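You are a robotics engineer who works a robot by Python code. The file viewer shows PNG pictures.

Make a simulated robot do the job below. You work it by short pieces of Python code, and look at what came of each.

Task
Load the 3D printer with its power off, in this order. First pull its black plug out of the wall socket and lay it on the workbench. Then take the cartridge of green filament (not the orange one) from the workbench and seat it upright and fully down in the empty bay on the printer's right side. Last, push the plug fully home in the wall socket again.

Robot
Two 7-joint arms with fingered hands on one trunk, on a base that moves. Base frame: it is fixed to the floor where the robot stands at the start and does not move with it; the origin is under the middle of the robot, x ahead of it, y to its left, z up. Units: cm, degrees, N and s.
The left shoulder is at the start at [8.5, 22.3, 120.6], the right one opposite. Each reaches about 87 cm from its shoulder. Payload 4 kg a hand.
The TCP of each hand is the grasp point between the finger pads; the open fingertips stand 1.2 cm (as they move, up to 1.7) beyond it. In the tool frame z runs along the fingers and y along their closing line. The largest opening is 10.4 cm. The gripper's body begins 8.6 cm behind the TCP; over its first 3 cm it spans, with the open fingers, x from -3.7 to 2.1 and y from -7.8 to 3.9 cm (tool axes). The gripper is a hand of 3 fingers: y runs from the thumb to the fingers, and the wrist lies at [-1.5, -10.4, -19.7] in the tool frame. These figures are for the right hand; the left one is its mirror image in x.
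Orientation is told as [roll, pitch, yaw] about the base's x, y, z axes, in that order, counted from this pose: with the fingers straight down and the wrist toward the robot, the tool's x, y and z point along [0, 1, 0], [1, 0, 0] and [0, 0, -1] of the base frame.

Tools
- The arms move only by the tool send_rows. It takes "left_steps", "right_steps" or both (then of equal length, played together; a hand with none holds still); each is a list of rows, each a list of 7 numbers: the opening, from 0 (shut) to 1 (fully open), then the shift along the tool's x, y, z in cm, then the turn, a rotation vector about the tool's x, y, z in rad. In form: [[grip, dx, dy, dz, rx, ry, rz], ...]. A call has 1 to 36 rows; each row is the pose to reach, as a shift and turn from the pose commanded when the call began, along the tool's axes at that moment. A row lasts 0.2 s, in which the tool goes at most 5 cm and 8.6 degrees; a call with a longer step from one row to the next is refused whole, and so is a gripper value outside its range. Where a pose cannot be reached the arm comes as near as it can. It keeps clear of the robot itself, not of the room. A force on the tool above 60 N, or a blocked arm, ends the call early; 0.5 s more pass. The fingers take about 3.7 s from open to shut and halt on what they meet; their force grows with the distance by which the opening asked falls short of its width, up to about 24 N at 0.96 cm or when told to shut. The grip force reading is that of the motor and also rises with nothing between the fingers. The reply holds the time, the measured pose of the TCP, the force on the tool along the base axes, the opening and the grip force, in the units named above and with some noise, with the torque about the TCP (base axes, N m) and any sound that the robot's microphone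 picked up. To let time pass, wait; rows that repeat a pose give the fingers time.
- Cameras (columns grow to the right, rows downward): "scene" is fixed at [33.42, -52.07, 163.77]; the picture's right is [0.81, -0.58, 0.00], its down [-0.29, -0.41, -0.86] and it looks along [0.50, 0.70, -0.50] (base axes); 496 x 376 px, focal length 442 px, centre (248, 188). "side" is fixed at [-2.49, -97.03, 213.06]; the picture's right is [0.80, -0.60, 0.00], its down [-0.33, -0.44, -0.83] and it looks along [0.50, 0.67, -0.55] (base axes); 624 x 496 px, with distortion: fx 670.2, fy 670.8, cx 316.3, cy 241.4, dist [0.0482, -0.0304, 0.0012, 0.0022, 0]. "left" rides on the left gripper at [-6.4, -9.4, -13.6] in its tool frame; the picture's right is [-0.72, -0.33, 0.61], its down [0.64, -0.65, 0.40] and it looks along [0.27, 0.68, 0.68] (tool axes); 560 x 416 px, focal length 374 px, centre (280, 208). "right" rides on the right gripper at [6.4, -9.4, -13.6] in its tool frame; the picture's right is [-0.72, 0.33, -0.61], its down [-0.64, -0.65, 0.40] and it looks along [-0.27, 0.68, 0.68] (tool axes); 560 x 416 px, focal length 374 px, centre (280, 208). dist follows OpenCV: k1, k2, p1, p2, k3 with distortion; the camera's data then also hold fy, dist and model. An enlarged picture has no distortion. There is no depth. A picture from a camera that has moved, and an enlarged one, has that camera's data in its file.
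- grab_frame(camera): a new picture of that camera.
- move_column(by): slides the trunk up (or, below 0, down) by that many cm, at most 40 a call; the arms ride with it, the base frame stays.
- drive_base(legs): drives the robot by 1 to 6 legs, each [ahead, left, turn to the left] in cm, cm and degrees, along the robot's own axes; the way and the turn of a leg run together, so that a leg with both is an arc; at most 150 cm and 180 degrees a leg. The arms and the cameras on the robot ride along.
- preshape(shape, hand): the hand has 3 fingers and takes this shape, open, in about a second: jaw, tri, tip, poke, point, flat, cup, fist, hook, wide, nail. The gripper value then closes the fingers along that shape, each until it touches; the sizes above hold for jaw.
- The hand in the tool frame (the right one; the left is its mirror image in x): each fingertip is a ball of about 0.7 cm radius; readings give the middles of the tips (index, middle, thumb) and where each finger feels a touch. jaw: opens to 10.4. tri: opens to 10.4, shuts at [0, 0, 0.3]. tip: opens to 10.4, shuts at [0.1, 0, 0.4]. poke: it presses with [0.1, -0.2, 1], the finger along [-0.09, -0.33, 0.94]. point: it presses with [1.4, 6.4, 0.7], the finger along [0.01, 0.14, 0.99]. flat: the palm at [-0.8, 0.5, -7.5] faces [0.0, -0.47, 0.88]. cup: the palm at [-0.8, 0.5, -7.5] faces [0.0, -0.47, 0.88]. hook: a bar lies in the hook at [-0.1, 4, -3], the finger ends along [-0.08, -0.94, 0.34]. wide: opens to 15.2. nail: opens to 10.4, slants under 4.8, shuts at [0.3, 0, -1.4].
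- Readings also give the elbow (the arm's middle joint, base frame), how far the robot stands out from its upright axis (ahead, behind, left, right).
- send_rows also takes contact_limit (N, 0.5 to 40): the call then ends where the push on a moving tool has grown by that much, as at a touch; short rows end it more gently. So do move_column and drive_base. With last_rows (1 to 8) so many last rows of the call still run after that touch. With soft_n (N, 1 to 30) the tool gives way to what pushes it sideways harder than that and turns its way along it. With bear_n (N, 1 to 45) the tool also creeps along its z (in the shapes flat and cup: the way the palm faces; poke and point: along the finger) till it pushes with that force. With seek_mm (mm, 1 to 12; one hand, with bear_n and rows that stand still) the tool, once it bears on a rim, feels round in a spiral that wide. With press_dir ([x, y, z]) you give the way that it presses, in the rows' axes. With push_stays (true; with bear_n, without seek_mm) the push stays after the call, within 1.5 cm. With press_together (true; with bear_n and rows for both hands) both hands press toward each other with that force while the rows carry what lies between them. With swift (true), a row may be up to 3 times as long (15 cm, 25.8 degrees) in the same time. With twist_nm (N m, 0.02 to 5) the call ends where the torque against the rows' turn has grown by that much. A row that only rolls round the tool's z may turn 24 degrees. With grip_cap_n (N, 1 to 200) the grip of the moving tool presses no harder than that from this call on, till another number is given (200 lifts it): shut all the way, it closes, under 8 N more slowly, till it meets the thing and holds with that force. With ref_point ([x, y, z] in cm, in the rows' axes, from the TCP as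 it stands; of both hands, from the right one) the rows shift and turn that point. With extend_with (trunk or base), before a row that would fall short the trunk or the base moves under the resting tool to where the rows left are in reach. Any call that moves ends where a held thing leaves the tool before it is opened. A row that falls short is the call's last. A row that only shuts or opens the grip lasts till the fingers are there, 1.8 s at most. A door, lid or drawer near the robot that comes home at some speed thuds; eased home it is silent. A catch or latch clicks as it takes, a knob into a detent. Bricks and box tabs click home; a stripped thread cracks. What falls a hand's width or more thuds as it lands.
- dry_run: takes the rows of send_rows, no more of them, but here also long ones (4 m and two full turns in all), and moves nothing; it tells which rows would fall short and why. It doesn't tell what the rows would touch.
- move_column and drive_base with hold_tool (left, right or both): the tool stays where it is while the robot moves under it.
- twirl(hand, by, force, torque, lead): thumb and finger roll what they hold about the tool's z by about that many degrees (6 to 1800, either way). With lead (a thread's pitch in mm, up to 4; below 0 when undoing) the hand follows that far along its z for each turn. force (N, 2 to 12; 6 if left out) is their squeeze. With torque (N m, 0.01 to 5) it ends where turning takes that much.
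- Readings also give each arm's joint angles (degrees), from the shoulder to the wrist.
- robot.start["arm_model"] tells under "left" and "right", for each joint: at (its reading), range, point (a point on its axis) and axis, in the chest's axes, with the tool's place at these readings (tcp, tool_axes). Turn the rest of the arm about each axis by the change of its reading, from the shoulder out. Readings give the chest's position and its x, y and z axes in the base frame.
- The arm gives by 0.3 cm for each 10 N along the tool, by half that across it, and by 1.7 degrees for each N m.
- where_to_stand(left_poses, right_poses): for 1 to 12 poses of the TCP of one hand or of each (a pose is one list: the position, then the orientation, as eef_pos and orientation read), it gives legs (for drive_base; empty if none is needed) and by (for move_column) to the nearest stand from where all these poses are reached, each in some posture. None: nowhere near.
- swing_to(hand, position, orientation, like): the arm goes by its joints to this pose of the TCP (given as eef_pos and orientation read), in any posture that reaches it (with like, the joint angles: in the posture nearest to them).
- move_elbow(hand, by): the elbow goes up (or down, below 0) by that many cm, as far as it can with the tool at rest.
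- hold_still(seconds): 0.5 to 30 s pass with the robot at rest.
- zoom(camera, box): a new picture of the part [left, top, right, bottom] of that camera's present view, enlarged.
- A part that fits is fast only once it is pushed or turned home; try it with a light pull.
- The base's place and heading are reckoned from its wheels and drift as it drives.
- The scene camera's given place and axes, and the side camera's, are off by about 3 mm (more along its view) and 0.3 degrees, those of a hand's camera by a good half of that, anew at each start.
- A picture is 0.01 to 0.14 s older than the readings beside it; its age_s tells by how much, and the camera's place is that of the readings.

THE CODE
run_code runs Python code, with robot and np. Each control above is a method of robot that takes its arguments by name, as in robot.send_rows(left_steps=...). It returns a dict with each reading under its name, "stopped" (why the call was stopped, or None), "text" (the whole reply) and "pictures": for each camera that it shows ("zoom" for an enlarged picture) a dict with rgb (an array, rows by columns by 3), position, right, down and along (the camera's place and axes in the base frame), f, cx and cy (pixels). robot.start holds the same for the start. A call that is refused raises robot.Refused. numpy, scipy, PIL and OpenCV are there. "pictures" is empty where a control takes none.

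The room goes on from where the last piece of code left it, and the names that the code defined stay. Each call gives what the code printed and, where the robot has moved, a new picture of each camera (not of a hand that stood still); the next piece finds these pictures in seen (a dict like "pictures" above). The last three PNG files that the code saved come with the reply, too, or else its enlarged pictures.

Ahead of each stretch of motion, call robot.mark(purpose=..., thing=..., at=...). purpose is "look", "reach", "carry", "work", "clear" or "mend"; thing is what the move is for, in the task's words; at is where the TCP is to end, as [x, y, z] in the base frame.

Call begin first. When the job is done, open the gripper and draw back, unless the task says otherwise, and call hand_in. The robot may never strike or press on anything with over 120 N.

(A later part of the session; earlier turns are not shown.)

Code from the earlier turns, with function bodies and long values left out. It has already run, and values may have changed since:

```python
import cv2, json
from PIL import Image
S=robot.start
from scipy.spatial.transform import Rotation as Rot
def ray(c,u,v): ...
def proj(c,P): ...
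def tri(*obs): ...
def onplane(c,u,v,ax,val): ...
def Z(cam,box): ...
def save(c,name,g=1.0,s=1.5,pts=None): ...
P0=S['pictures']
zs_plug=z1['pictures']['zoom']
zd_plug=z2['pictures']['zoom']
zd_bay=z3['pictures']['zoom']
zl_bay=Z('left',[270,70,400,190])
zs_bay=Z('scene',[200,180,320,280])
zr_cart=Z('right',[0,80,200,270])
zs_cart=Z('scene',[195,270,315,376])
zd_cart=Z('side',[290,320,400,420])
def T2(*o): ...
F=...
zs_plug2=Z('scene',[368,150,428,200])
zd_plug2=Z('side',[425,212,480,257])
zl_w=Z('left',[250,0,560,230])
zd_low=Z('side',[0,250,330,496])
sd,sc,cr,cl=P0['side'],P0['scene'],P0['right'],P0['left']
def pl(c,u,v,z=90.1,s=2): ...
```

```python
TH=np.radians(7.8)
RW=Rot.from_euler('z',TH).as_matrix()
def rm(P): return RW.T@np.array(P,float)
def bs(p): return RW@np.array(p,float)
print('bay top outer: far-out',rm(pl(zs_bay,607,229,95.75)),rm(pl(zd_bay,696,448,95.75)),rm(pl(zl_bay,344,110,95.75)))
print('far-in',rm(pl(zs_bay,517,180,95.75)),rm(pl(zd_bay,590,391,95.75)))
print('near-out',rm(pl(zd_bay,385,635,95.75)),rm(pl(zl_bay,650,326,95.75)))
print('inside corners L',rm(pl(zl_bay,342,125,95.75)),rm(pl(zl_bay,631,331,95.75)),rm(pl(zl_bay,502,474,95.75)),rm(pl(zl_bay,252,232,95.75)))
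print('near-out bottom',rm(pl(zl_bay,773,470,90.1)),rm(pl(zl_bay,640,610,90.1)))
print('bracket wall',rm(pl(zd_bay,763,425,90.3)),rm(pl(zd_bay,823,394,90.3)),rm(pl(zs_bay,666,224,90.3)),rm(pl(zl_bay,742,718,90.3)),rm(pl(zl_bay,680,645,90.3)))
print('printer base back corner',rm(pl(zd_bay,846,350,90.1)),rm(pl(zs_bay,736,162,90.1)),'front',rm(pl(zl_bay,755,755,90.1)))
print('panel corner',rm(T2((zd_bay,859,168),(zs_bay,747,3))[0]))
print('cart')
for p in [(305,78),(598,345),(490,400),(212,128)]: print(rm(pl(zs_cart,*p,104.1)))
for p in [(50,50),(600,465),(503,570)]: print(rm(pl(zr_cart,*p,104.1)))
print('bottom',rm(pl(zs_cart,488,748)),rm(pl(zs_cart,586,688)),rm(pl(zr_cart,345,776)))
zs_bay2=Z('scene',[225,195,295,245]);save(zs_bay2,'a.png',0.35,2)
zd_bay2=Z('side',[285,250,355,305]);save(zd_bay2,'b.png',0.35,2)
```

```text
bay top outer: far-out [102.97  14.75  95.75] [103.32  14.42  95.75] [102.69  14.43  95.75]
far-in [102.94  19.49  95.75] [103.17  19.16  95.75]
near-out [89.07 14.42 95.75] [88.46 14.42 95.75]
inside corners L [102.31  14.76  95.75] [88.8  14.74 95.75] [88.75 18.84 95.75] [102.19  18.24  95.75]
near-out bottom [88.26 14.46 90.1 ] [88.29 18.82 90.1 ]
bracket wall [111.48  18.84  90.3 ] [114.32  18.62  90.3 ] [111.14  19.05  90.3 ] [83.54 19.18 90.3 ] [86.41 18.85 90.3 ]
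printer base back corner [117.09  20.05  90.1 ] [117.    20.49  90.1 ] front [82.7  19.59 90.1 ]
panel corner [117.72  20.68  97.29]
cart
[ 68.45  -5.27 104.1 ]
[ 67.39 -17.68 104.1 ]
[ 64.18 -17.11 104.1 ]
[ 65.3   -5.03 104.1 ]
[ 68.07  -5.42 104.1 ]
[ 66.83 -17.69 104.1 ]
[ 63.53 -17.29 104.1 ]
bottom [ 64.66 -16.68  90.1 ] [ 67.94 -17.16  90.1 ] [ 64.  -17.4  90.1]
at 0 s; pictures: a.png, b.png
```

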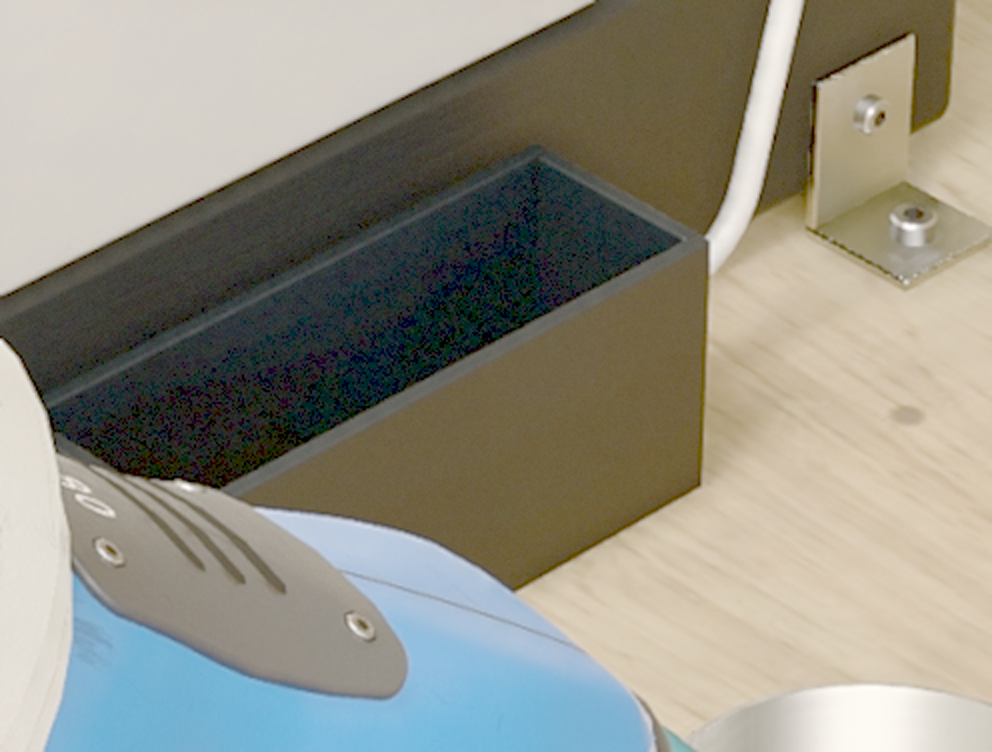

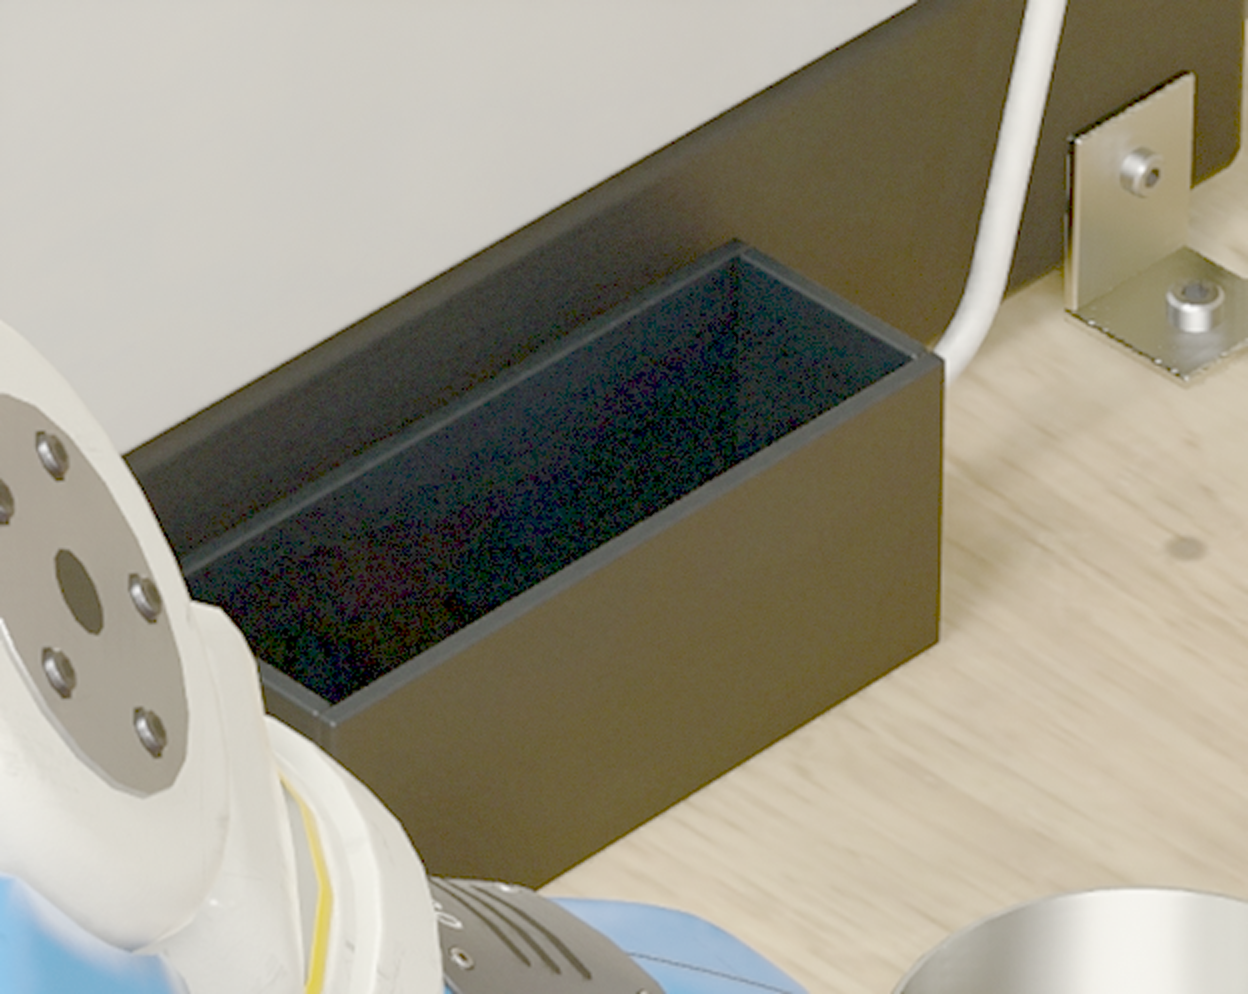

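```python
R0=np.array([[0,1,0],[1,0,0],[0,0,-1.]]).T
def o2R(o): return Rot.from_euler('xyz',o,degrees=True).as_matrix()@R0
def R2o(R): return Rot.from_matrix(R@R0.T).as_euler('xyz',degrees=True)
def rot(ax,d): return Rot.from_euler(ax,d,degrees=True).as_matrix()
def Ryz(y,z):
    y=np.array(y,float);z=np.array(z,float);return np.array([np.cross(y,z),y,z]).T
def Rplug(pitch,sgn=1):  # in room axes
    return rot('y',pitch)@Ryz([0,sgn,0],[1,0,0])
def pose(p,R): return [float(x) for x in list(bs(p))+list(R2o(RW@R))]
print('ring',rm(pl(zl_bay,518,397,90.5)))
for hand in ('right','left'):
  for sgn in (1,-1):
    for pit in (0,20,35):
        r=robot.where_to_stand(**{hand+'_poses':[pose([127.5,-5.5,104.3],Rplug(pit,sgn))]})
        print(hand,sgn,pit,r['text'].replace('\n',' | '))
```

```text
ring [96.18 16.79 90.5 ]
right 1 0 legs: [[37.5, 0.0, 0.0], [0.0, 0.0, 90.0]] | by: -10.0
right 1 20 legs: [[37.5, -7.5, 0.0], [0.0, 0.0, 90.0]] | by: -10.0
right 1 35 legs: [[45.0, -22.5, 0.0], [0.0, 0.0, 90.0]] | by: 0.0
right -1 0 legs: [[37.5, 0.0, 0.0], [0.0, 0.0, 90.0]] | by: 0.0
right -1 20 legs: [[37.5, 0.0, 0.0], [0.0, 0.0, 90.0]] | by: 0.0
right -1 35 legs: [[37.5, 0.0, 0.0], [0.0, 0.0, 90.0]] | by: 0.0
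left 1 0 legs: [[37.5, 0.0, 0.0], [0.0, 0.0, -60.0]] | by: 0.0
left 1 20 legs: [[37.5, 0.0, 0.0], [0.0, 0.0, -60.0]] | by: 0.0
left 1 35 legs: [[37.5, 0.0, 0.0], [0.0, 0.0, -60.0]] | by: 0.0
left -1 0 legs: [[37.5, 0.0, 0.0], [0.0, 0.0, -60.0]] | by: 0.0
left -1 20 legs: [[37.5, 0.0, 0.0], [0.0, 0.0, -60.0]] | by: 0.0
left -1 35 legs: [[37.5, 0.0, 0.0], [0.0, 0.0, -60.0]] | by: 0.0
at 0 s; pictures: scene, side
```

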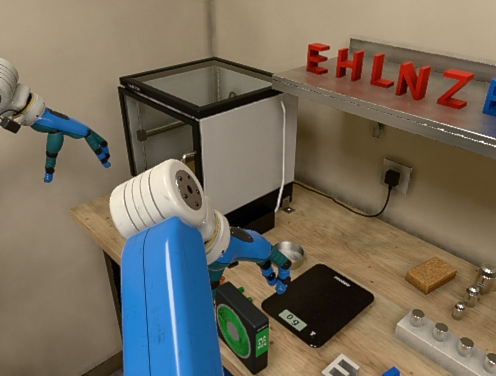

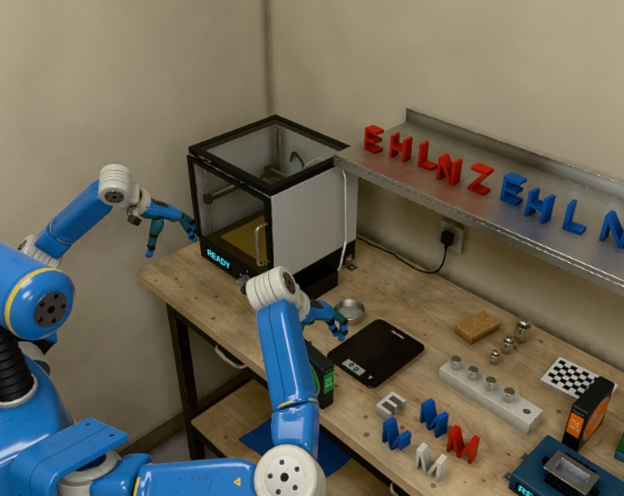

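```python
import time
AM=S['arm_model']
def fk(q,hand='right'):
    m=AM[hand];R=np.eye(3);t=np.zeros(3);pts=[];axs=[]
    for i in range(7):
        a=np.array(m['axis'][i]);a=a/np.linalg.norm(a);p=np.array(m['point'][i])
        pts.append(R@p+t);axs.append(R@a)
        th=np.radians(q[i]-m['at'][i]);K=np.array([[0,-a[2],a[1]],[a[2],0,-a[0]],[-a[1],a[0],0]])
        Ri=np.eye(3)+np.sin(th)*K+(1-np.cos(th))*K@K
        t=R@(p-Ri@p)+t;R=R@Ri
    return R@np.array(m['tcp'])+t,R@np.array(m['tool_axes']).T,np.array(pts),np.array(axs)
print('left wall',rm(pl(zd_low,570,812,0)),rm(pl(zd_low,690,740,0)))
def pin_poses(x,y,h):
    out={}
    for hand,s in (('left',1),('right',-1)):
        L=[]
        for az in (0,80):
            d=rot('z',s*az)@np.array([1,0,0.]);w=np.array([8.5,s*22.3,120.6])+61*d
            Rt=rot('z',s*az)@rot('y',-55)@R0
            p=w-Rt@np.array([1.5*s,-10.4,-19.7])
            L.append([float(v) for v in list(rot('z',h)@p+[x,y,0])+list(R2o(rot('z',h)@Rt))])
        out[hand+'_poses']=L
    return out
t=time.time()
for h in (0,30,60):
    for x,y in [(22.5,-15),(30,-15),(37.5,-15),(45,-15)]:
        r=robot.where_to_stand(**pin_poses(x,y,h));print(h,x,y,round(rm([x,y,0])[0],1),r['text'].replace('\n',' | '),round(time.time()-t))
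```

```text
left wall [62.13 73.84  0.  ] [76.5  72.91  0.  ]
0 22.5 -15 20.3 legs: [[37.5, -15.0, 0.0]] | by: 0.0 0
0 30 -15 27.7 legs: [[37.5, -15.0, 0.0]] | by: 0.0 1
0 37.5 -15 35.1 legs: None | by: None 1
0 45 -15 42.5 legs: None | by: None 1
30 22.5 -15 20.3 legs: None | by: None 2
30 30 -15 27.7 legs: None | by: None 2
30 37.5 -15 35.1 legs: None | by: None 2
30 45 -15 42.5 legs: None | by: None 3
60 22.5 -15 20.3 legs: None | by: None 3
60 30 -15 27.7 legs: None | by: None 3
60 37.5 -15 35.1 legs: None | by: None 4
60 45 -15 42.5 legs: None | by: None 4
at 0 s; pictures: scene, side
```

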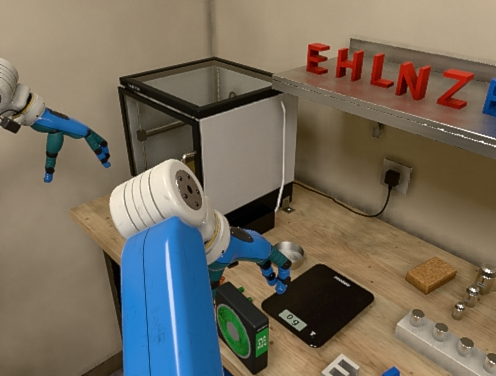

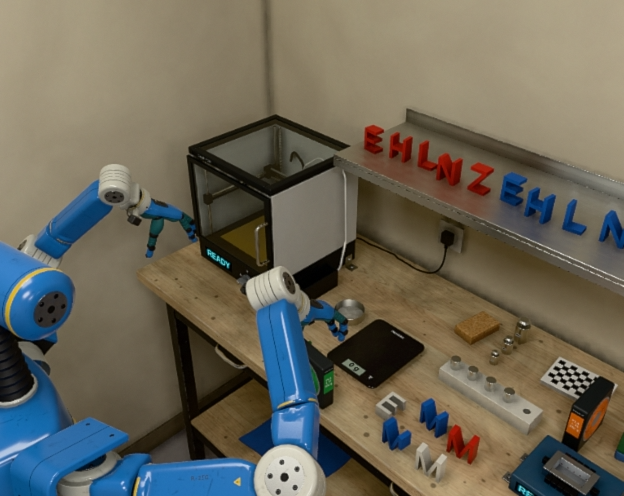

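```python
res={}
t=time.time()
for hand in ('right','left'):
  for v in (-60,-45,-30,-15,0,15):
    for u in (115,122,128,134,140):
        r=robot.where_to_stand(**{hand+'_poses':[pose([u,v,104.3],Rplug(20,-1 if hand=='right' else 1))]})
        if r['legs']:
            x,y=r['legs'][0][:2];h=sum(l[2] for l in r['legs'])
            res.setdefault(h,set()).add(tuple(np.round(rm([x,y,0])[:2],1)))
for h in sorted(res): print(h,sorted([tuple(map(float,a)) for a in res[h]],reverse=True)[:6])
print(time.time()-t)
```

```text
-90.0 [(41.5, -28.4), (40.5, -35.8)]
-60.0 [(41.8, -81.4), (37.2, -5.1), (35.4, -73.0), (35.1, -20.0), (34.1, -27.4), (33.1, -34.8)]
-30.0 [(33.1, -34.8), (32.1, -42.2), (29.0, -64.5)]
-15.0 [(35.1, -20.0), (32.1, -42.2)]
0.0 [(38.2, 2.3), (37.5, -58.1), (37.2, -5.1), (35.1, -20.0)]
15.0 [(38.2, 2.3), (37.2, -5.1), (35.1, -20.0)]
30.0 [(35.1, -20.0), (31.8, 10.8)]
60.0 [(34.1, -27.4), (33.1, -34.8), (29.7, -4.1)]
90.0 [(41.5, -28.4), (39.5, -43.3), (38.2, 2.3), (37.2, -5.1), (36.1, -12.5), (31.8, 10.8)]
41.00395965576172
at 0 s; pictures: scene, side
```

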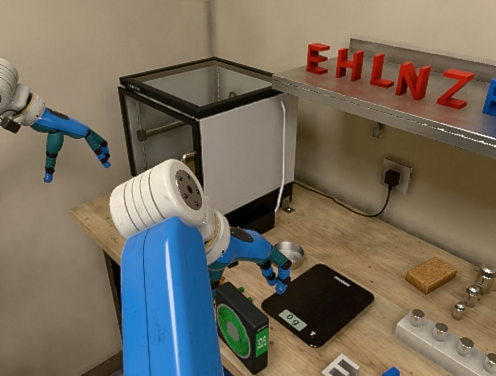

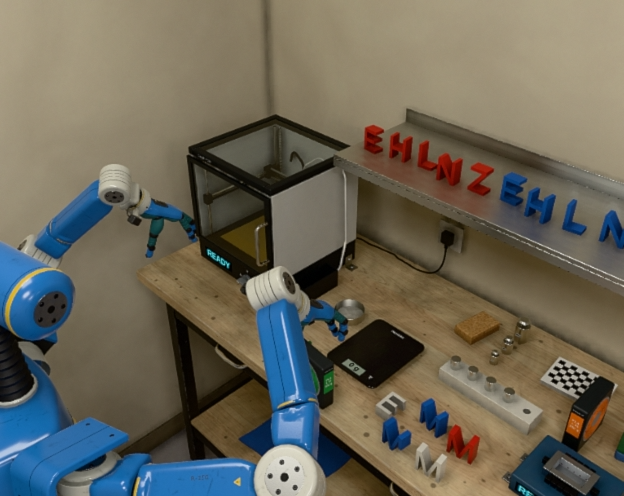

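```python
LIM=np.array(AM['right']['range'])
def ik(p,R,q0,hand='right',iters=80,center=0.1):
    q=np.array(q0,float);mid=LIM.mean(1);half=(LIM[:,1]-LIM[:,0])/2
    for it in range(iters):
        t,Rt,pts,axs=fk(q,hand)
        e=np.r_[(p-t)/30,Rot.from_matrix(R@Rt.T).as_rotvec()]
        J=np.r_[np.cross(axs,t-pts).T/30,axs.T]
        Jp=J.T@np.linalg.inv(J@J.T+1e-3*np.eye(6))
        g=-((q-mid)/half)**5
        dq=Jp@e+(np.eye(7)-Jp@J)@g*(center if it<iters-8 else 0)*3
        m=np.abs(dq).max()
        if m>0.3:dq*=0.3/m
        q=np.clip(q+np.degrees(dq),LIM[:,0],LIM[:,1])
    return q,np.linalg.norm(e)
def tochest(p,R,st,dz=0):
    Rb=rot('z',st[2]);return Rb.T@(np.array(p)-[st[0],st[1],120+dz])-[0.5,0,0],Rb.T@R
def fromchest(p,st,dz=0): return rot('z',st[2])@(p+np.array([0.5,0,0]))+[st[0],st[1],120+dz]
Rg=rot('x',-15)@rot('y',-10)@R0   # tool in cartridge axes (x thickness toward fingers)
print('wrist offset at pick',Rg@np.array([-1.5,-10.4,-19.7]))
KP={'plug':([127.5,-5.5,104.3],Rplug(25)),
    'lay':([115,-3,92.5],rot('z',-50)@Rplug(78)),
    'pick':([66,-11.3,102.3],rot('z',-5)@Rg),
    'bay':([95.6,14.8,105],rot('x',9)@rot('z',90)@Rg)}
q00=np.array(S['right_joint angles'])
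def path_ik(q,p0,Ra,p1,Rb,n=10):
    rv=Rot.from_matrix(Rb@Ra.T).as_rotvec()
    for s in np.linspace(0,1,n+1)[1:]:
        q,e=ik(p0+(p1-p0)*s,Rot.from_rotvec(rv*s).as_matrix()@Ra,q,iters=16)
    return q,e
for st,dzp in [((33,-15,52),25),((33,-25,52),15),((33,-32,52),0),((34,-25,35),0),((34,-18,35),10),((35,-22,25),0)]:
    print(st,dzp);q=q00.copy();p0,Ra=fk(q)[:2]
    for k in ['plug','lay','pick','bay','lay','plug']:
        dz=dzp if k=='pick' else 0
        p1,Rb=tochest(*KP[k],st,dz);q,e=path_ik(q,p0,Ra,p1,Rb);p0,Ra=p1,Rb
        pts=fk(q)[2]
        print('  ',k,np.round(q),round(e,3),'elbow',np.round(fromchest(pts[3],st,dz)),'wrist',np.round(fromchest(pts[5],st,dz)))
```

```text
wrist offset at pick [-13.66   3.1   17.38]
(33, -15, 52) 25
   plug [  50.   93.  -71.   73. -161.    2. -167.] 0.0 elbow [ 86. -34. 124.] wrist [110. -16. 114.]
   lay [  70.   89.  -94.   83. -110.   35. -144.] 0.0 elbow [ 87. -30. 126.] wrist [105.  -8. 112.]
   pick [  79.   21. -136.  134. -119.   98.   15.] 0.0 elbow [ 77.   2. 139.] wrist [ 53.  -7. 120.]
   bay [  83.   94.  -94.  110.  -96.   15. -172.] 0.143 elbow [ 86. -31. 130.] wrist [ 92.  -1. 120.]
   lay [  68.   89.  -92.   83. -110.   35. -144.] 0.0 elbow [ 87. -30. 125.] wrist [105.  -8. 112.]
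   plug [  50.   93.  -71.   73. -161.    2. -168.] 0.0 elbow [ 86. -34. 124.] wrist [110. -16. 114.]
(33, -25, 52) 15
   plug [  69.   82.  -89.   66. -162.    8. -163.] 0.0 elbow [ 88. -37. 124.] wrist [110. -16. 114.]
   lay [  76.   74.  -98.   72. -108.   39. -141.] 0.0 elbow [ 88. -32. 124.] wrist [105.  -8. 112.]
   pick [ 103.   23. -124.  135.  -97.   90.    0.] 0.0 elbow [ 74.  -6. 143.] wrist [ 53.  -7. 120.]
   bay [ 101.   75. -113.   96. -102.   10. -164.] 0.0 elbow [ 86. -31. 132.] wrist [ 92.  -1. 120.]
   lay [  76.   74.  -97.   72. -109.   39. -141.] 0.0 elbow [ 88. -32. 124.] wrist [105.  -8. 112.]
   plug [  69.   82.  -89.   66. -161.    8. -163.] 0.0 elbow [ 88. -37. 124.] wrist [110. -16. 114.]
(33, -32, 52) 0
   plug [  78.   71. -100.   57. -159.    8. -159.] 0.0 elbow [ 88. -37. 124.] wrist [110. -16. 114.]
   lay [  78.   62.  -98.   59. -104.   41. -144.] 0.0 elbow [ 88. -32. 123.] wrist [105.  -8. 112.]
   pick [ 127.   34. -113.  132.  -77.   92.  -23.] 0.0 elbow [ 72. -19. 142.] wrist [ 53.  -7. 120.]
   bay [  96.   63. -107.   83.  -91.   13. -172.] 0.022 elbow [ 86. -31. 130.] wrist [ 92.  -1. 120.]
   lay [  78.   62.  -98.   59. -104.   41. -144.] 0.0 elbow [ 88. -32. 123.] wrist [105.  -8. 112.]
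   plug [  78.   71. -100.   57. -159.    8. -159.] 0.0 elbow [ 88. -37. 124.] wrist [110. -16. 114.]
(34, -25, 35) 0
   plug [  85.   52. -106.   49. -156.    3. -160.] 0.0 elbow [ 86. -35. 124.] wrist [110. -16. 114.]
   lay [  84.   45.  -99.   52. -100.   40. -151.] 0.0 elbow [ 86. -31. 122.] wrist [105.  -8. 112.]
   pick [ 132.   24. -107.  133.  -78.   89.  -25.] 0.0 elbow [ 70. -19. 144.] wrist [ 53.  -7. 120.]
   bay [ 115.   40. -132.   80. -119.   -7. -127.] 0.0 elbow [ 81. -27. 136.] wrist [ 92.  -1. 120.]
   lay [ 114.   27. -147.   63. -164.  -17.  -19.] 0.993 elbow [ 79. -21. 134.] wrist [ 97.   1. 119.]
   plug [  85.   52. -106.   49. -156.    3. -160.] 0.0 elbow [ 86. -35. 124.] wrist [110. -16. 114.]
(34, -18, 35) 10
   plug [  81.   63.  -99.   60. -159.    3. -164.] 0.0 elbow [ 86. -35. 124.] wrist [110. -16. 114.]
   lay [  84.   57. -102.   66. -104.   37. -147.] 0.0 elbow [ 86. -31. 124.] wrist [105.  -8. 112.]
   pick [ 119.   14. -118.  141.  -94.   86.   -4.] 0.0 elbow [ 72.  -7. 145.] wrist [ 53.  -7. 120.]
   bay [ 113.   54. -127.   93. -119.   -3. -138.] 0.0 elbow [ 83. -27. 137.] wrist [ 92.  -1. 120.]
   lay [  83.   57. -101.   66. -104.   37. -147.] 0.0 elbow [ 86. -31. 124.] wrist [105.  -8. 112.]
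   plug [  81.   63.  -99.   60. -159.    3. -164.] 0.0 elbow [ 86. -35. 124.] wrist [110. -16. 114.]
(35, -22, 25) 0
   plug [  89.   37. -113.   40. -151.   -2. -160.] 0.0 elbow [ 84. -33. 123.] wrist [110. -16. 114.]
   lay [  85.   32.  -97.   44.  -97.   40. -158.] 0.0 elbow [ 84. -30. 121.] wrist [105.  -8. 112.]
   pick [ 134.   18. -103.  133.  -80.   88.  -28.] 0.0 elbow [ 69. -20. 144.] wrist [ 53.  -7. 120.]
   bay [ 117.   29. -131.   76. -121.  -11. -122.] 0.0 elbow [ 79. -26. 136.] wrist [ 92.  -1. 120.]
   lay [ 110.   16. -147.   51. -164.  -22.  -17.] 0.844 elbow [ 79. -21. 130.] wrist [100.  -1. 117.]
   plug [  89.   37. -113.   40. -151.   -2. -160.] 0.0 elbow [ 84. -33. 123.] wrist [110. -16. 114.]
at 0 s; pictures: none, as the robot has not moved
```

```python
last=S
def cur(hand='right'): return np.array(last[hand+'_eef_pos']),o2R(last[hand+'_orientation'])
def hyp_rows(seq,st,dz=0):
    p0,Ra=cur();rows=[]
    C=np.array(last['chest axes']).T;c0=np.array(last['chest position'])
    for p,R in seq:
        pc,Rc=tochest(p,R,st,dz);P=C@pc+c0;Rw=C@Rc
        rows.append([1.0]+[float(x) for x in np.r_[Ra.T@(P-p0),Rot.from_matrix(Ra.T@Rw).as_rotvec()]])
    return rows
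for st in [(33,-18,52),(33,-30,52)]:
  for sgn,pit,yl in [(1,25,-50),(1,35,-50),(-1,25,0)]:
    seq=[([105,-5.5,108],Rplug(pit,sgn)),([127.5,-5.5,104.3],Rplug(pit,sgn)),([122,-5.5,104.3],Rplug(pit,sgn)),([115,-3,92.5],rot('z',yl)@Rplug(pit+53,sgn)),([108,-3,102],rot('z',yl)@Rplug(pit+53,sgn)),([85,-8,110],rot('z',-5)@Rg),([66,-11.3,108],rot('z',-5)@Rg),KP['pick'],([70,-9,110],rot('z',5)@Rg),([92,8,110],KP['bay'][1]),KP['bay']]
    r=robot.dry_run(right_steps=hyp_rows(seq,st));print(st,sgn,pit,r['text'].replace('\n',' | '))
print(r.keys())
```

```text
(33, -18, 52) 1 25 right hand would fall short: row 1, 2, 7, 8, 9, 10 (row 1: joint 5 at its end (1 is at the shoulder); short by 2.1 cm and 4.0 degrees; another posture of the arm reaches the last pose; with extend_with the robot looks for a place from which the rows are in reach) | right fingertips at the last pose, as now bent (base frame): [[68.0, -25.1, 106.4], [69.1, -26.4, 106.8], [59.9, -32.8, 102.9]]
(33, -18, 52) 1 35 right hand would fall short: row 7, 8, 9, 10 (row 7: joint 3, 4 at its end (1 is at the shoulder); short by 17.1 cm and 0.0 degrees; another posture of the arm reaches the last pose; with extend_with the robot looks for a place from which the rows are in reach) | right fingertips at the last pose, as now bent (base frame): [[68.0, -25.1, 106.4], [69.1, -26.4, 106.8], [59.9, -32.8, 102.9]]
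(33, -18, 52) -1 25 right hand would fall short: row 7, 8, 9, 10 (row 7: joint 3, 4 at its end (1 is at the shoulder); short by 17.1 cm and 0.0 degrees; another posture of the arm reaches the last pose; with extend_with the robot looks for a place from which the rows are in reach) | right fingertips at the last pose, as now bent (base frame): [[68.0, -25.1, 106.4], [69.1, -26.4, 106.8], [59.9, -32.8, 102.9]]
(33, -30, 52) 1 25 every row is in reach | right fingertips at the last pose, as now bent (base frame): [[77.5, -17.7, 106.4], [78.6, -19.0, 106.7], [69.4, -25.4, 102.9]]
(33, -30, 52) 1 35 every row is in reach | right fingertips at the last pose, as now bent (base frame): [[77.5, -17.7, 106.4], [78.6, -19.0, 106.7], [69.4, -25.4, 102.9]]
(33, -30, 52) -1 25 right hand would fall short: row 2, 3, 4, 5 (row 2: the arm is stretched; short by 4.6 cm and 0.0 degrees; another posture of the arm reaches the last pose; with extend_with the robot looks for a place from which the rows are in reach) | right fingertips at the last pose, as now bent (base frame): [[77.5, -17.7, 106.4], [78.6, -19.0, 106.7], [69.4, -25.4, 102.9]]
dict_keys(['stopped', 'text', 'right hand would fall short', 'right fingertips at the last pose, as now bent (base frame)', 'pictures'])
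at 0 s; pictures: scene, side
```

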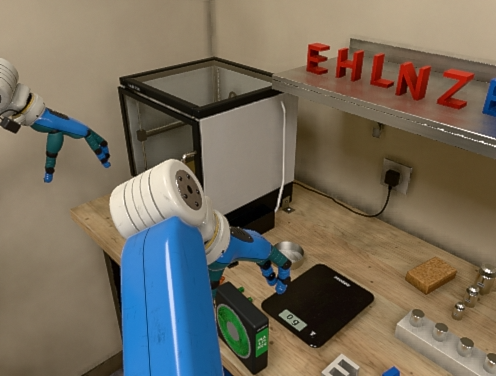

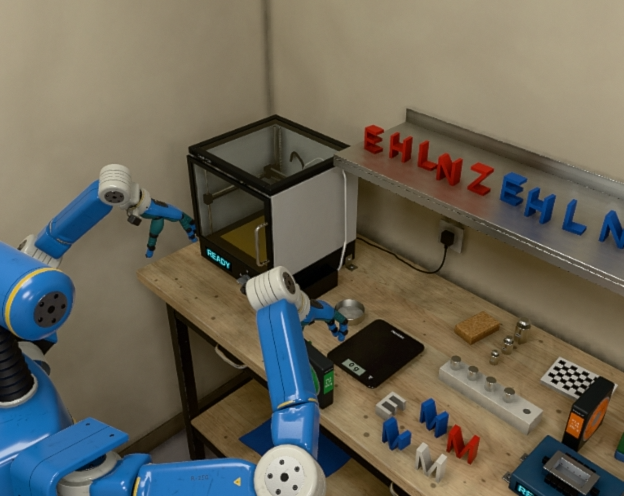

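```python
from scipy.optimize import least_squares
import itertools
SG=np.array(list(itertools.product((-1,1),repeat=3)))
def rbox_res(c,pts,cen,R,dim,r):
    # signed pixel distance of outline points to the silhouette of a rounded box (room axes)
    C=(cen+(SG*(np.array(dim)/2-r))@R.T)@RW.T
    o=c['position'];m=C.mean(0)-o;D=np.linalg.norm(m);m/=D
    e1=np.cross(m,c['down']);e1/=np.linalg.norm(e1);e2=np.cross(m,e1)
    d=C-o;uv=np.c_[d@e1,d@e2]/(d@m)[:,None];rr=r/(d@m)
    rs=np.array([ray(c,*p)[1] for p in pts]);pp=np.c_[rs@e1,rs@e2]/(rs@m)[:,None]
    a=np.linspace(0,2*np.pi,1440,endpoint=False);N=np.c_[np.cos(a),np.sin(a)]
    h=(uv@N.T+rr[:,None]).max(0)
    return (pp@N.T-h).max(1)*D
def outline(c,seed,thr):
    g=cv2.GaussianBlur(c['rgb'].astype(np.float32).mean(2),(0,0),1)
    n,l=cv2.connectedComponents((g<thr).astype(np.uint8));m=(l==l[seed[1],seed[0]]).astype(np.uint8)
    return max(cv2.findContours(m,cv2.RETR_EXTERNAL,cv2.CHAIN_APPROX_NONE)[0],key=len)[:,0,:]+0.5
o1=outline(zs_plug2,(200,220),55);o1=o1[(o1[:,1]<278)&~((o1[:,0]>168)&(o1[:,0]<209)&(o1[:,1]>255))][::4]
o2=outline(zd_plug2,(250,300),55);o2=o2[(o2[:,1]<381)&~((o2[:,0]>214)&(o2[:,0]<265)&(o2[:,1]>350))][::4]
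f=lambda x:np.r_[rbox_res(zs_plug2,o1,x[:3],np.eye(3),x[3:6],x[6]),rbox_res(zd_plug2,o2,x[:3]+[0,x[7],0],np.eye(3),x[3:6],x[6])]
s=least_squares(f,[129,-5,104,2.4,3.6,4,0.5,0]);print(s.x,np.std(s.fun))
print('relief end',rm(T2((zs_plug2,373,590),(zd_plug2,477,800))[0]))
for a,b in [((300,125),(370,158)),((695,277),(875,390)),((615,655),(800,892)),((235,505),(312,665))]:
    print(rm(T2((zs_plug2,*a),(zd_plug2,*b))[0]))
```

```text
[129.12  -5.16 104.39   3.84   3.92   4.96   1.52  -0.44] 0.16836430504604985
relief end [130.18  -4.55  99.85]
[131.49  -0.77 107.88]
[132.16  -8.59 107.39]
[132.01  -8.63  99.43]
[131.84  -0.59  99.41]
at 0 s; pictures: none, as the robot has not moved
```

```python
print(zs_plug2['rgb'][220,[130,140,200,250,262,270]],zd_plug2['rgb'][300,[170,250,320,335,345]])
o1=outline(zs_plug2,(200,220),36);o1=o1[(o1[:,1]<278)&~((o1[:,0]>168)&(o1[:,0]<209)&(o1[:,1]>255))][::4]
o2=outline(zd_plug2,(250,300),36);o2=o2[(o2[:,1]<381)&~((o2[:,0]>214)&(o2[:,0]<265)&(o2[:,1]>350))][::4]
s=least_squares(f,[129,-5,104,2.4,3.6,4,0.5,0]);print(s.x,np.std(s.fun))
ims=[]
for c,o in ((zs_plug2,o1),(zd_plug2,o2)):
    im=(255*(c['rgb']/255.)**0.5).astype(np.uint8).copy()
    for u,v in o: im[int(v),int(u)]=(255,0,0)
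    ims.append(im[100:376,100:400] if c is zs_plug2 else im[150:426,120:420])
Image.fromarray(cv2.resize(np.hstack(ims),None,fx=2,fy=2)).save('a.png')
```

```text
[[107  94  78]
 [ 84  72  54]
 [ 20  13   1]
 [ 29  22   8]
 [ 59  50  36]
 [ 71  63  47]] [[98 90 73]
 [17 11  0]
 [21 16  4]
 [67 61 46]
 [80 73 59]]
[129.18  -5.03 104.27   2.63   3.52   4.15   0.75  -0.4 ] 0.04002384594942907
at 0 s; pictures: a.png
```

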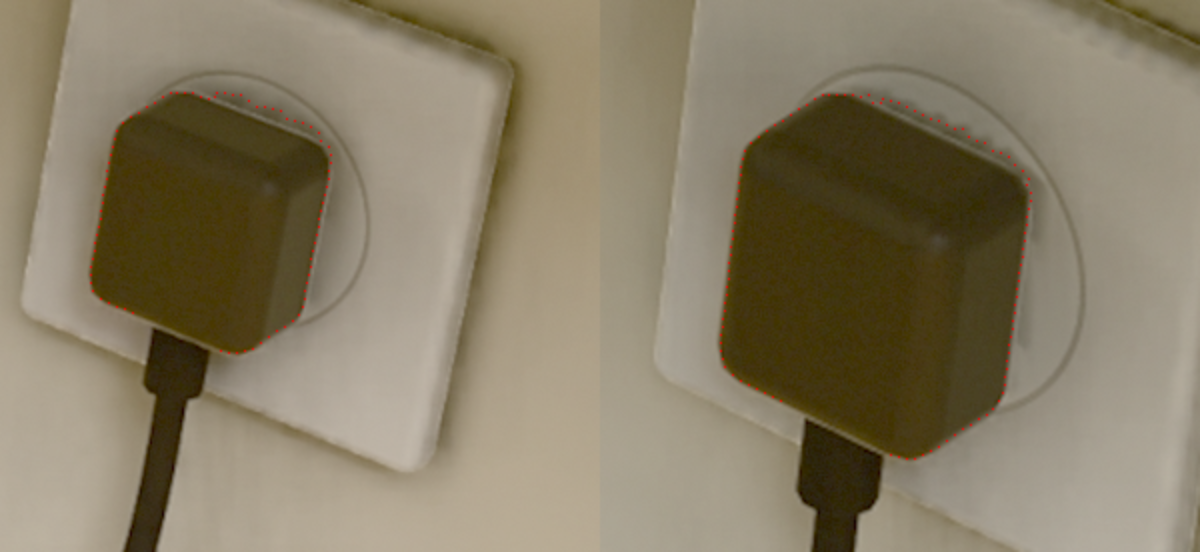

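```python
KP['plug']=([129,-5.2,104.3],Rplug(30));KP['lay']=([115,-3,92.5],rot('z',-50)@Rplug(83))
for st,dz in [((36,-33,68),0),((36,-33,68),-5),((36,-33,68),6),((36,-36,68),0),((35,-33,60),0),((38,-38,82),0)]:
    print(st,dz);q=q00.copy();p0,Ra=fk(q)[:2]
    for k in ['plug','lay','pick','bay']:
        p1,Rb=tochest(*KP[k],st,dz);q,e=path_ik(q,p0,Ra,p1,Rb);p0,Ra=p1,Rb
        pts=fk(q)[2]
        print('  ',k,np.round(q),round(e,3),'elbow',np.round(fromchest(pts[3],st,dz)),'wrist',np.round(fromchest(pts[5],st,dz)))
    seq=[([92,-8,114],Rplug(45)),([115,-5.5,105],Rplug(30)),KP['plug'],([122,-5.5,104.3],Rplug(30)),KP['lay'],([108,-3,102],KP['lay'][1]),([85,-8,110],rot('z',-5)@Rg),([66,-11.3,108],rot('z',-5)@Rg),KP['pick'],([70,-9,110],rot('z',5)@Rg),([92,8,110],KP['bay'][1]),([95.6,14,110],KP['bay'][1]),KP['bay'],([95.6,12,110],KP['bay'][1]),([112,-3,102],KP['lay'][1]),KP['lay'],([122,-5.5,104.3],Rplug(30)),KP['plug']]
    r=robot.dry_run(right_steps=hyp_rows(seq,st,dz));print(r['text'].split('\n')[0])
for x,y in [(-15,-30),(-30,-30),(-15,-52.5),(0,-45)]:
    print(x,y,robot.where_to_stand(**pin_poses(x,y,0))['text'].replace('\n',' | '))
```

```text
(36, -33, 68) 0
   plug [  69.   96.  -98.   70. -153.    8. -159.] 0.0 elbow [ 91. -37. 127.] wrist [113. -16. 115.]
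   lay [  63.   91.  -88.   80. -109.   38. -134.] 0.0 elbow [ 92. -35. 125.] wrist [106.  -9. 112.]
   pick [ 123.   45. -115.  141.  -71.   94.  -10.] 0.0 elbow [ 76. -12. 141.] wrist [ 53.  -7. 120.]
   bay [  84.   90.  -94.  101. -118.   20. -151.] 0.0 elbow [ 91. -32. 129.] wrist [ 92.  -1. 120.]
right hand would fall short: row 11 (row 11: joint 3, 4 at its end (1 is at the shoulder); short by 19.2 cm and 61.0 degrees; another posture of the arm reaches the last pose; with extend_with the robot looks for a place from which the rows are in reach)
(36, -33, 68) -5
   plug [ 103.   96. -134.   71. -141.    6. -166.] 0.0 elbow [ 90. -36. 126.] wrist [113. -16. 115.]
   lay [  67.   95.  -86.   82. -105.   43. -138.] 0.0 elbow [ 91. -36. 122.] wrist [106.  -9. 112.]
   pick [ 131.   50. -112.  141.  -65.   98.  -17.] 0.0 elbow [ 76. -16. 140.] wrist [ 53.  -7. 120.]
   bay [  88.   92.  -92.  101. -105.   25. -163.] 0.0 elbow [ 91. -33. 125.] wrist [ 92.  -1. 120.]
every row is in reach
(36, -33, 68) 6
   plug [  41.   90.  -67.   67. -162.   10. -159.] 0.0 elbow [ 92. -37. 128.] wrist [113. -16. 115.]
   lay [  58.   86.  -89.   75. -114.   32. -128.] 0.0 elbow [ 92. -33. 128.] wrist [106.  -9. 112.]
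   pick [ 114.   39. -118.  139.  -80.   92.   -4.] 0.0 elbow [ 75.  -8. 142.] wrist [ 53.  -7. 120.]
   bay [  70.   87.  -86.  100. -134.   18. -140.] 0.0 elbow [ 92. -31. 132.] wrist [ 92.  -1. 120.]
right hand would fall short: row 2, 11 (row 2: joint 5 at its end (1 is at the shoulder); short by 9.1 cm and 6.0 degrees; another posture of the arm reaches the last pose; with extend_with the robot looks for a place from which the rows are in reach)
(36, -36, 68) 0
   plug [  76.   92. -105.   67. -152.    9. -158.] 0.0 elbow [ 92. -37. 127.] wrist [113. -16. 115.]
   lay [  67.   87.  -90.   75. -108.   39. -134.] 0.0 elbow [ 92. -35. 125.] wrist [106.  -9. 112.]
   pick [ 123.   43. -115.  135.  -72.   95.  -15.] 0.0 elbow [ 75. -15. 141.] wrist [ 53.  -7. 120.]
   bay [  88.   85.  -99.   96. -116.   19. -151.] 0.0 elbow [ 91. -32. 129.] wrist [ 92.  -1. 120.]
every row is in reach
(35, -33, 60) 0
   plug [  83.   82. -112.   62. -151.    6. -157.] 0.0 elbow [ 90. -36. 127.] wrist [113. -16. 115.]
   lay [  73.   78.  -94.   71. -106.   39. -138.] 0.0 elbow [ 91. -35. 124.] wrist [106.  -9. 112.]
   pick [ 126.   38. -114.  135.  -73.   93.  -17.] 0.0 elbow [ 74. -16. 142.] wrist [ 53.  -7. 120.]
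   bay [  96.   76. -107.   93. -112.   15. -152.] 0.0 elbow [ 89. -32. 131.] wrist [ 92.  -1. 120.]
every row is in reach
(38, -38, 82) 0
   plug [  14.  110.  -54.   75. -164.    9. -127.] 0.221 elbow [ 92. -36. 129.] wrist [113. -15. 116.]
   lay [  23.  104.  -54.   84. -108.   36. -128.] 0.0 elbow [ 93. -34. 127.] wrist [106.  -9. 112.]
   pick [ 118.   56. -116.  142.  -71.   99.   -6.] 0.0 elbow [ 78. -10. 139.] wrist [ 53.  -7. 120.]
   bay [  65.  105.  -79.  105. -122.   21. -146.] 0.0 elbow [ 92. -32. 129.] wrist [ 92.  -1. 120.]
right hand would fall short: row 1, 3, 11, 18 (row 1: joint 2, 4 at its end (1 is at the shoulder); short by 4.6 cm and 5.0 degrees; another posture of the arm reaches the last pose; with extend_with the robot looks for a place from which the rows are in reach)
-15 -30 legs: [[0.0, -30.0, 0.0]] | by: 0.0
-30 -30 legs: [[-15.0, -30.0, 0.0]] | by: 0.0
-15 -52.5 legs: [[0.0, -52.5, 0.0]] | by: 0.0
0 -45 legs: [[15.0, -45.0, 0.0]] | by: 0.0
at 0 s; pictures: scene, side
```

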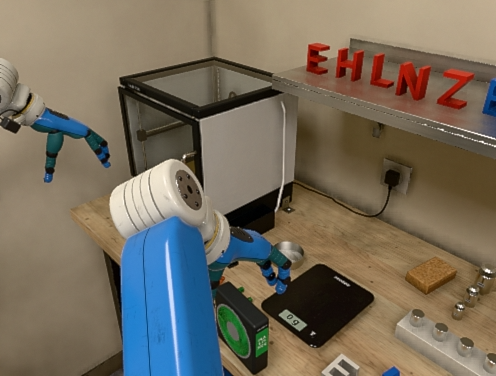

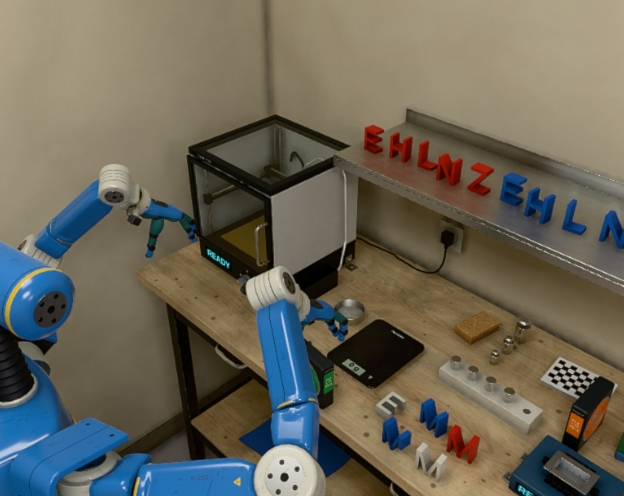

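```python
KP['pick2']=([66,-11.3,102.3],rot('z',175)@Rg)
KP['look']=([92,-8,114],Rplug(45))
def swivel_range(p,R,q):
    out=[]
    for sg in (1,-1):
        qq=q.copy();prev=None
        for i in range(60):
            t,Rt,pts,axs=fk(qq);J=np.r_[np.cross(axs,t-pts).T/30,axs.T]
            n=np.linalg.svd(J)[2][-1]
            if prev is None: n=n*sg*np.sign(n[2])
            elif n@prev<0:n=-n
            prev=n;q2=qq+5*n
            if (q2<LIM[:,0]).any() or (q2>LIM[:,1]).any():break
            qq,e=ik(p,R,q2,iters=3)
        out.append(qq)
    return out
for st,dz in [((36,-36,68),0),((35,-33,60),0),((35,-36,60),0)]:
    print(st,dz);q=np.array([40,80,-50,90,30,-30,30.]);p0,Ra=tochest(*KP['look'],st,dz);q,e=ik(p0,Ra,q)
    for k in ['look','plug','lay','pick','bay','lay','pick2','bay']:
        p1,Rb=tochest(*KP[k],st,dz);q,e=path_ik(q,p0,Ra,p1,Rb);p0,Ra=p1,Rb
        pts=fk(q)[2]
        print('  ',k,np.round(q),round(e,3),'elbow',np.round(fromchest(pts[3],st,dz)),'range',[np.round(fromchest(fk(a)[2][3],st,dz)) for a in swivel_range(p1,Rb,q)])
```

```text
(36, -36, 68) 0
   look [ 41. 122. -35. 140.  57. -56.  27.] 0.0 elbow [ 85. -49. 136.] range [array([ 77., -45., 146.]), array([ 88., -49., 126.])]
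   plug [ 41.  90. -54.  66.  53. -17. -20.] 0.0 elbow [ 92. -39. 122.] range [array([ 83., -13., 127.]), array([ 91., -33., 131.])]
   lay [ 35.  80. -41.  74.  59. -54.  37.] 0.0 elbow [ 92. -37. 117.] range [array([ 78., -10., 127.]), array([ 90., -29., 131.])]
   pick [ 128.   41. -120.  135.  110.  -90.  163.] 0.0 elbow [ 73. -15. 143.] range [array([ 81., -14., 132.]), array([ 50., -19., 149.])]
   bay [ 76.  85. -84.  96.  65. -24.  23.] 0.0 elbow [ 91. -33. 127.] range [array([ 61.,  -4., 117.]), array([ 87., -28., 138.])]
   lay [ 49.  85. -64.  75.  66. -46.  42.] 0.0 elbow [ 92. -36. 121.] range [array([ 76.,  -8., 121.]), array([ 90., -29., 131.])]
   pick2 [ 67. 106. -77. 139. 144. -45. -95.] 0.0 elbow [ 90. -44. 130.] range [array([ 79., -35.,  94.]), array([ 89., -43., 133.])]
   bay [ 55.  81. -54.  95.  65. -34.  14.] 0.0 elbow [ 92. -34. 122.] range [array([ 61.,  -4., 126.]), array([ 87., -28., 138.])]
(35, -33, 60) 0
   look [ 21. 103.  -7. 136.  56. -68.  15.] 0.0 elbow [ 87. -50. 128.] range [array([ 83., -32., 100.]), array([ 86., -50., 133.])]
   plug [ 40.  74. -32.  61.  57. -26. -47.] 0.0 elbow [ 90. -39. 116.] range [array([ 83., -15., 127.]), array([ 89., -32., 131.])]
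   lay [ 36.  63. -25.  70.  47. -63.  25.] 0.0 elbow [ 89. -36. 111.] range [array([ 78., -11., 127.]), array([ 89., -28., 131.])]
   pick [ 130.   36. -117.  135.  109.  -89.  161.] 0.0 elbow [ 72. -16. 144.] range [array([ 81., -15., 133.]), array([ 43., -20., 147.])]
   bay [ 80.  77. -85.  93.  69. -23.  18.] 0.0 elbow [ 90. -33. 127.] range [array([ 61.,  -4., 118.]), array([ 85., -26., 139.])]
   lay [ 55.  76. -65.  71.  65. -48.  37.] 0.0 elbow [ 91. -36. 119.] range [array([ 76.,  -9., 123.]), array([ 89., -28., 131.])]
   pick2 [ 18.  76. -13. 134. 121. -70. -72.] 0.0 elbow [ 89. -46. 113.] range [array([ 77., -35.,  94.]), array([ 87., -42., 137.])]
   bay [ 43.  57. -24.  92.  58. -52.  -5.] 0.0 elbow [ 89. -32. 111.] range [array([ 64.,  -6., 134.]), array([ 85., -27., 138.])]
(35, -36, 60) 0
   look [ 48.  98. -34. 134.  54. -71.  16.] 0.0 elbow [ 89. -49. 127.] range [array([ 81., -31.,  99.]), array([ 85., -49., 137.])]
   plug [ 51.  74. -50.  57.  59. -22. -40.] 0.0 elbow [ 91. -39. 118.] range [array([ 83., -19., 127.]), array([ 89., -32., 130.])]
   lay [ 45.  64. -38.  65.  52. -59.  28.] 0.0 elbow [ 90. -37. 113.] range [array([ 78., -13., 126.]), array([ 88., -28., 130.])]
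   pick [ 128.   35. -117.  129.  108.  -90.  158.] 0.0 elbow [ 72. -18. 143.] range [array([ 80., -17., 133.]), array([ 44., -22., 147.])]
   bay [ 81.  71. -85.  87.  72. -24.  15.] 0.0 elbow [ 90. -33. 126.] range [array([ 61.,  -7., 120.]), array([ 84., -27., 138.])]
   lay [ 57.  71. -64.  65.  64. -50.  35.] 0.0 elbow [ 91. -36. 118.] range [array([ 77., -12., 124.]), array([ 88., -28., 130.])]
   pick2 [ 25.  70. -18. 130. 117. -72. -69.] 0.0 elbow [ 89. -45. 112.] range [array([ 77., -36.,  95.]), array([ 87., -41., 137.])]
   bay [ 48.  54. -28.  86.  57. -52.  -6.] 0.0 elbow [ 88. -32. 111.] range [array([ 64.,  -9., 133.]), array([ 85., -28., 137.])]
at 0 s; pictures: none, as the robot has not moved
```

```python
ST=(34.5,-34,60)
KP['look']=([102,-10,112],Rplug(30))
pc,Rc=tochest(*KP['look'],ST)
for q0 in ([30,95,-20,120,50,-50,0],[20,80,-10,120,50,-50,0]):
    ql,e=ik(pc,Rc,np.array(q0,float),center=0.02);print(np.round(ql),e,'elbow',fromchest(fk(ql)[2][3],ST))
th=np.radians(ST[2]+7.8+0.2);D=bs([ST[0],ST[1],0])-[-0.15,0.13,0]
leg=rot('z',0.2-np.degrees(th/2))@D/np.sinc(th/2/np.pi);print(D,leg,np.degrees(th))
for s_ in np.linspace(0,1,9):
    b=rot('z',np.degrees(th*s_/2))@leg*s_*np.sinc(th*s_/2/np.pi);st=(*rm(b)[:2],np.degrees(th*s_)-8)
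    t,_,pts,_=fk(ql);print(np.round(st),'tcp',np.round(fromchest(t,st)),'wrist',np.round(fromchest(pts[5],st)),'elbow',np.round(fromchest(pts[3],st)),'Ltcp',np.round(fromchest(np.array([58,33.4,1]),st)))
for s_ in np.linspace(0,1,9):
    t,_,pts,_=fk(q00+(ql-q00)*s_);print(np.round(t+[0,0,120]),np.round(pts[5]+[0,0,120]))
```

```text
[ 11. 111. -16. 128.  32. -50.  21.] 5.74133279045952e-14 elbow [ 85.05 -51.49 131.46]
[ -2.  98.   4. 127.  33. -58.   7.] 1.3751530298787157e-14 elbow [ 86.47 -52.55 124.51]
[ 38.95 -29.13   0.  ] [ 17.14 -48.68   0.  ] 68.0
[ 0.  0. -8.] tcp [ 48. -54. 112.] wrist [ 32. -42. 123.] elbow [  2. -55. 125.] Ltcp [ 63.  25. 121.]
[ 2. -6.  0.] tcp [ 57. -52. 112.] wrist [ 39. -43. 123.] elbow [ 12. -60. 125.] Ltcp [ 60.  28. 121.]
[  4. -12.   9.] tcp [ 66. -49. 112.] wrist [ 47. -43. 123.] elbow [ 23. -64. 125.] Ltcp [ 57.  30. 121.]
[  8. -17.  18.] tcp [ 74. -45. 112.] wrist [ 55. -42. 123.] elbow [ 34. -66. 125.] Ltcp [ 54.  32. 121.]
[ 12. -22.  26.] tcp [ 82. -40. 112.] wrist [ 62. -40. 123.] elbow [ 45. -67. 125.] Ltcp [ 50.  33. 121.]
[ 17. -26.  34.] tcp [ 88. -34. 112.] wrist [ 69. -36. 123.] elbow [ 56. -66. 125.] Ltcp [ 46.  34. 121.]
[ 23. -30.  43.] tcp [ 94. -27. 112.] wrist [ 75. -32. 123.] elbow [ 67. -63. 125.] Ltcp [ 43.  34. 121.]
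[ 29. -32.  52.] tcp [ 99. -19. 112.] wrist [ 81. -27. 123.] elbow [ 77. -58. 125.] Ltcp [ 39.  34. 121.]
[ 35. -34.  60.] tcp [102. -10. 112.] wrist [ 86. -20. 123.] elbow [ 87. -53. 125.] Ltcp [ 35.  33. 121.]
[ 57. -17. 122.] [ 46. -18. 141.]
[ 54. -11. 120.] [ 47. -23. 138.]
[ 52.  -8. 124.] [ 46. -27. 135.]
[ 53.  -9. 130.] [ 45. -30. 132.]
[ 56. -15. 135.] [ 44. -33. 129.]
[ 59. -24. 135.] [ 42. -35. 127.]
[ 62. -33. 130.] [ 40. -37. 126.]
[ 60. -41. 122.] [ 38. -37. 124.]
[ 54. -46. 112.] [ 37. -38. 123.]
at 0 s; pictures: none, as the robot has not moved
```

```python
def show(r,hand='right'):
    global last
    last=r
    p=rm(r[hand+'_eef_pos']);R=RW.T@o2R(r[hand+'_orientation'])
    print('stopped:',r['stopped'],'| t',r['time_s'],'| pos',p,'ori',R2o(R),'| F',rm(r[hand+'_ft_force']),'M',rm(r[hand+'_wrist_torque']),'| w',r[hand+'_width'],'gf',r[hand+'_gripper_force'])
    print('   q',r[hand+'_joint angles'],'elbow',rm(r[hand+'_elbow']),'chest',rm(r['chest position']),'tips',r[hand+'_fingertips'])
    ex={k:v for k,v in r.items() if k not in S and k!='pictures'}
    if ex: print('   ',ex)
def mark(purpose,thing,p): robot.mark(purpose=purpose,thing=thing,at=[round(float(x),1) for x in bs(p)])
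C=np.array(S['chest axes']).T;c0=np.array(S['chest position'])
mark('reach','black plug',[129,-5.2,104.3])
r=robot.swing_to(hand='right',position=[float(x) for x in C@pc+c0],orientation=[float(x) for x in R2o(C@Rc)],like=[-2,98,4,127,33,-58,7])
show(r)
if r['stopped'] is None and r['right_joint angles'][5]<0 and 110<r['right_elbow'][2]<133:
    r=robot.drive_base(legs=[[float(leg[0]),float(leg[1]),68.0]]);show(r);print(r['text'])
```

```text
stopped: None | t 4.6 | pos [ 47.7  -53.33 111.97] ori [-60.    0.2  22.3] | F [ 0.17 -0.23 -0.2 ] M [ 0.02 -0.05 -0.02] | w 10.35 gf 0.1
   q [-2.6, 97.3, 5.1, 127.3, 34.0, -58.0, 6.2] elbow [  2.01 -55.08 124.11] chest [  0.34  -0.05 120.06] tips [[0.55, 5.74, 0.24], [-1.04, 5.88, 0.34], [0.06, -5.87, 0.26]]
stopped: None | t 8.2 | pos [102.2   -9.   111.94] ori [-60.2   0.4  91.4] | F [ 0.19  0.68 -0.4 ] M [-0.02  0.02  0.03] | w 10.35 gf 0.1
   q [-2.8, 97.3, 5.4, 127.4, 34.0, -58.1, 6.1] elbow [ 87.81 -52.56 124.26] chest [ 35.57 -34.2  119.96] tips [[0.55, 5.74, 0.24], [-1.04, 5.88, 0.34], [0.06, -5.87, 0.26]]
    {'cut short': 'leg 1'}
time_s: 8.2
left_eef_pos: [26.74, 30.34, 121.1]
left_orientation: [-0.1, 0.2, 69.2]
left_ft_force: [0.7, 0.3, -0.7]
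left_wrist_torque: [0.02, 0.01, 0.01]
left_width: 10.35
left_gripper_force: 0.1
left_shape: jaw
left_fingertips: [[-0.6, 5.9, 0.36], [1.16, 6.0, 0.37], [0.03, -5.92, 0.16]]
left_joint angles: [46.3, 74.3, -0.7, 113.6, 75.3, -104.2, 35.8]
left_elbow: [0.47, 10.57, 119.02]
right_eef_pos: [102.48, 4.95, 111.94]
right_orientation: [-60.2, 0.4, 99.2]
right_ft_force: [0.1, 0.7, -0.4]
right_wrist_torque: [-0.02, 0.02, 0.03]
right_width: 10.35
right_gripper_force: 0.1
right_shape: jaw
right_fingertips: [[0.55, 5.74, 0.24], [-1.04, 5.88, 0.34], [0.06, -5.87, 0.26]]
right_joint angles: [-2.8, 97.3, 5.4, 127.4, 34.0, -58.1, 6.1]
right_elbow: [94.13, -40.16, 124.26]
trunk travel left (down, up): [-61.5, 32.5]
robot x, y, heading: [39.95, -29.72, 69.2]
stands out: [61.0, 34.7, 58.8, 61.4]
chest position: [39.88, -29.06, 119.96]
chest axes: [[0.357, 0.9341, -0.0016], [-0.9341, 0.357, -0.0007], [0.0, 0.0018, 1.0]]
cut short: leg 1
at 8 s; pictures: scene, right, left, side
```

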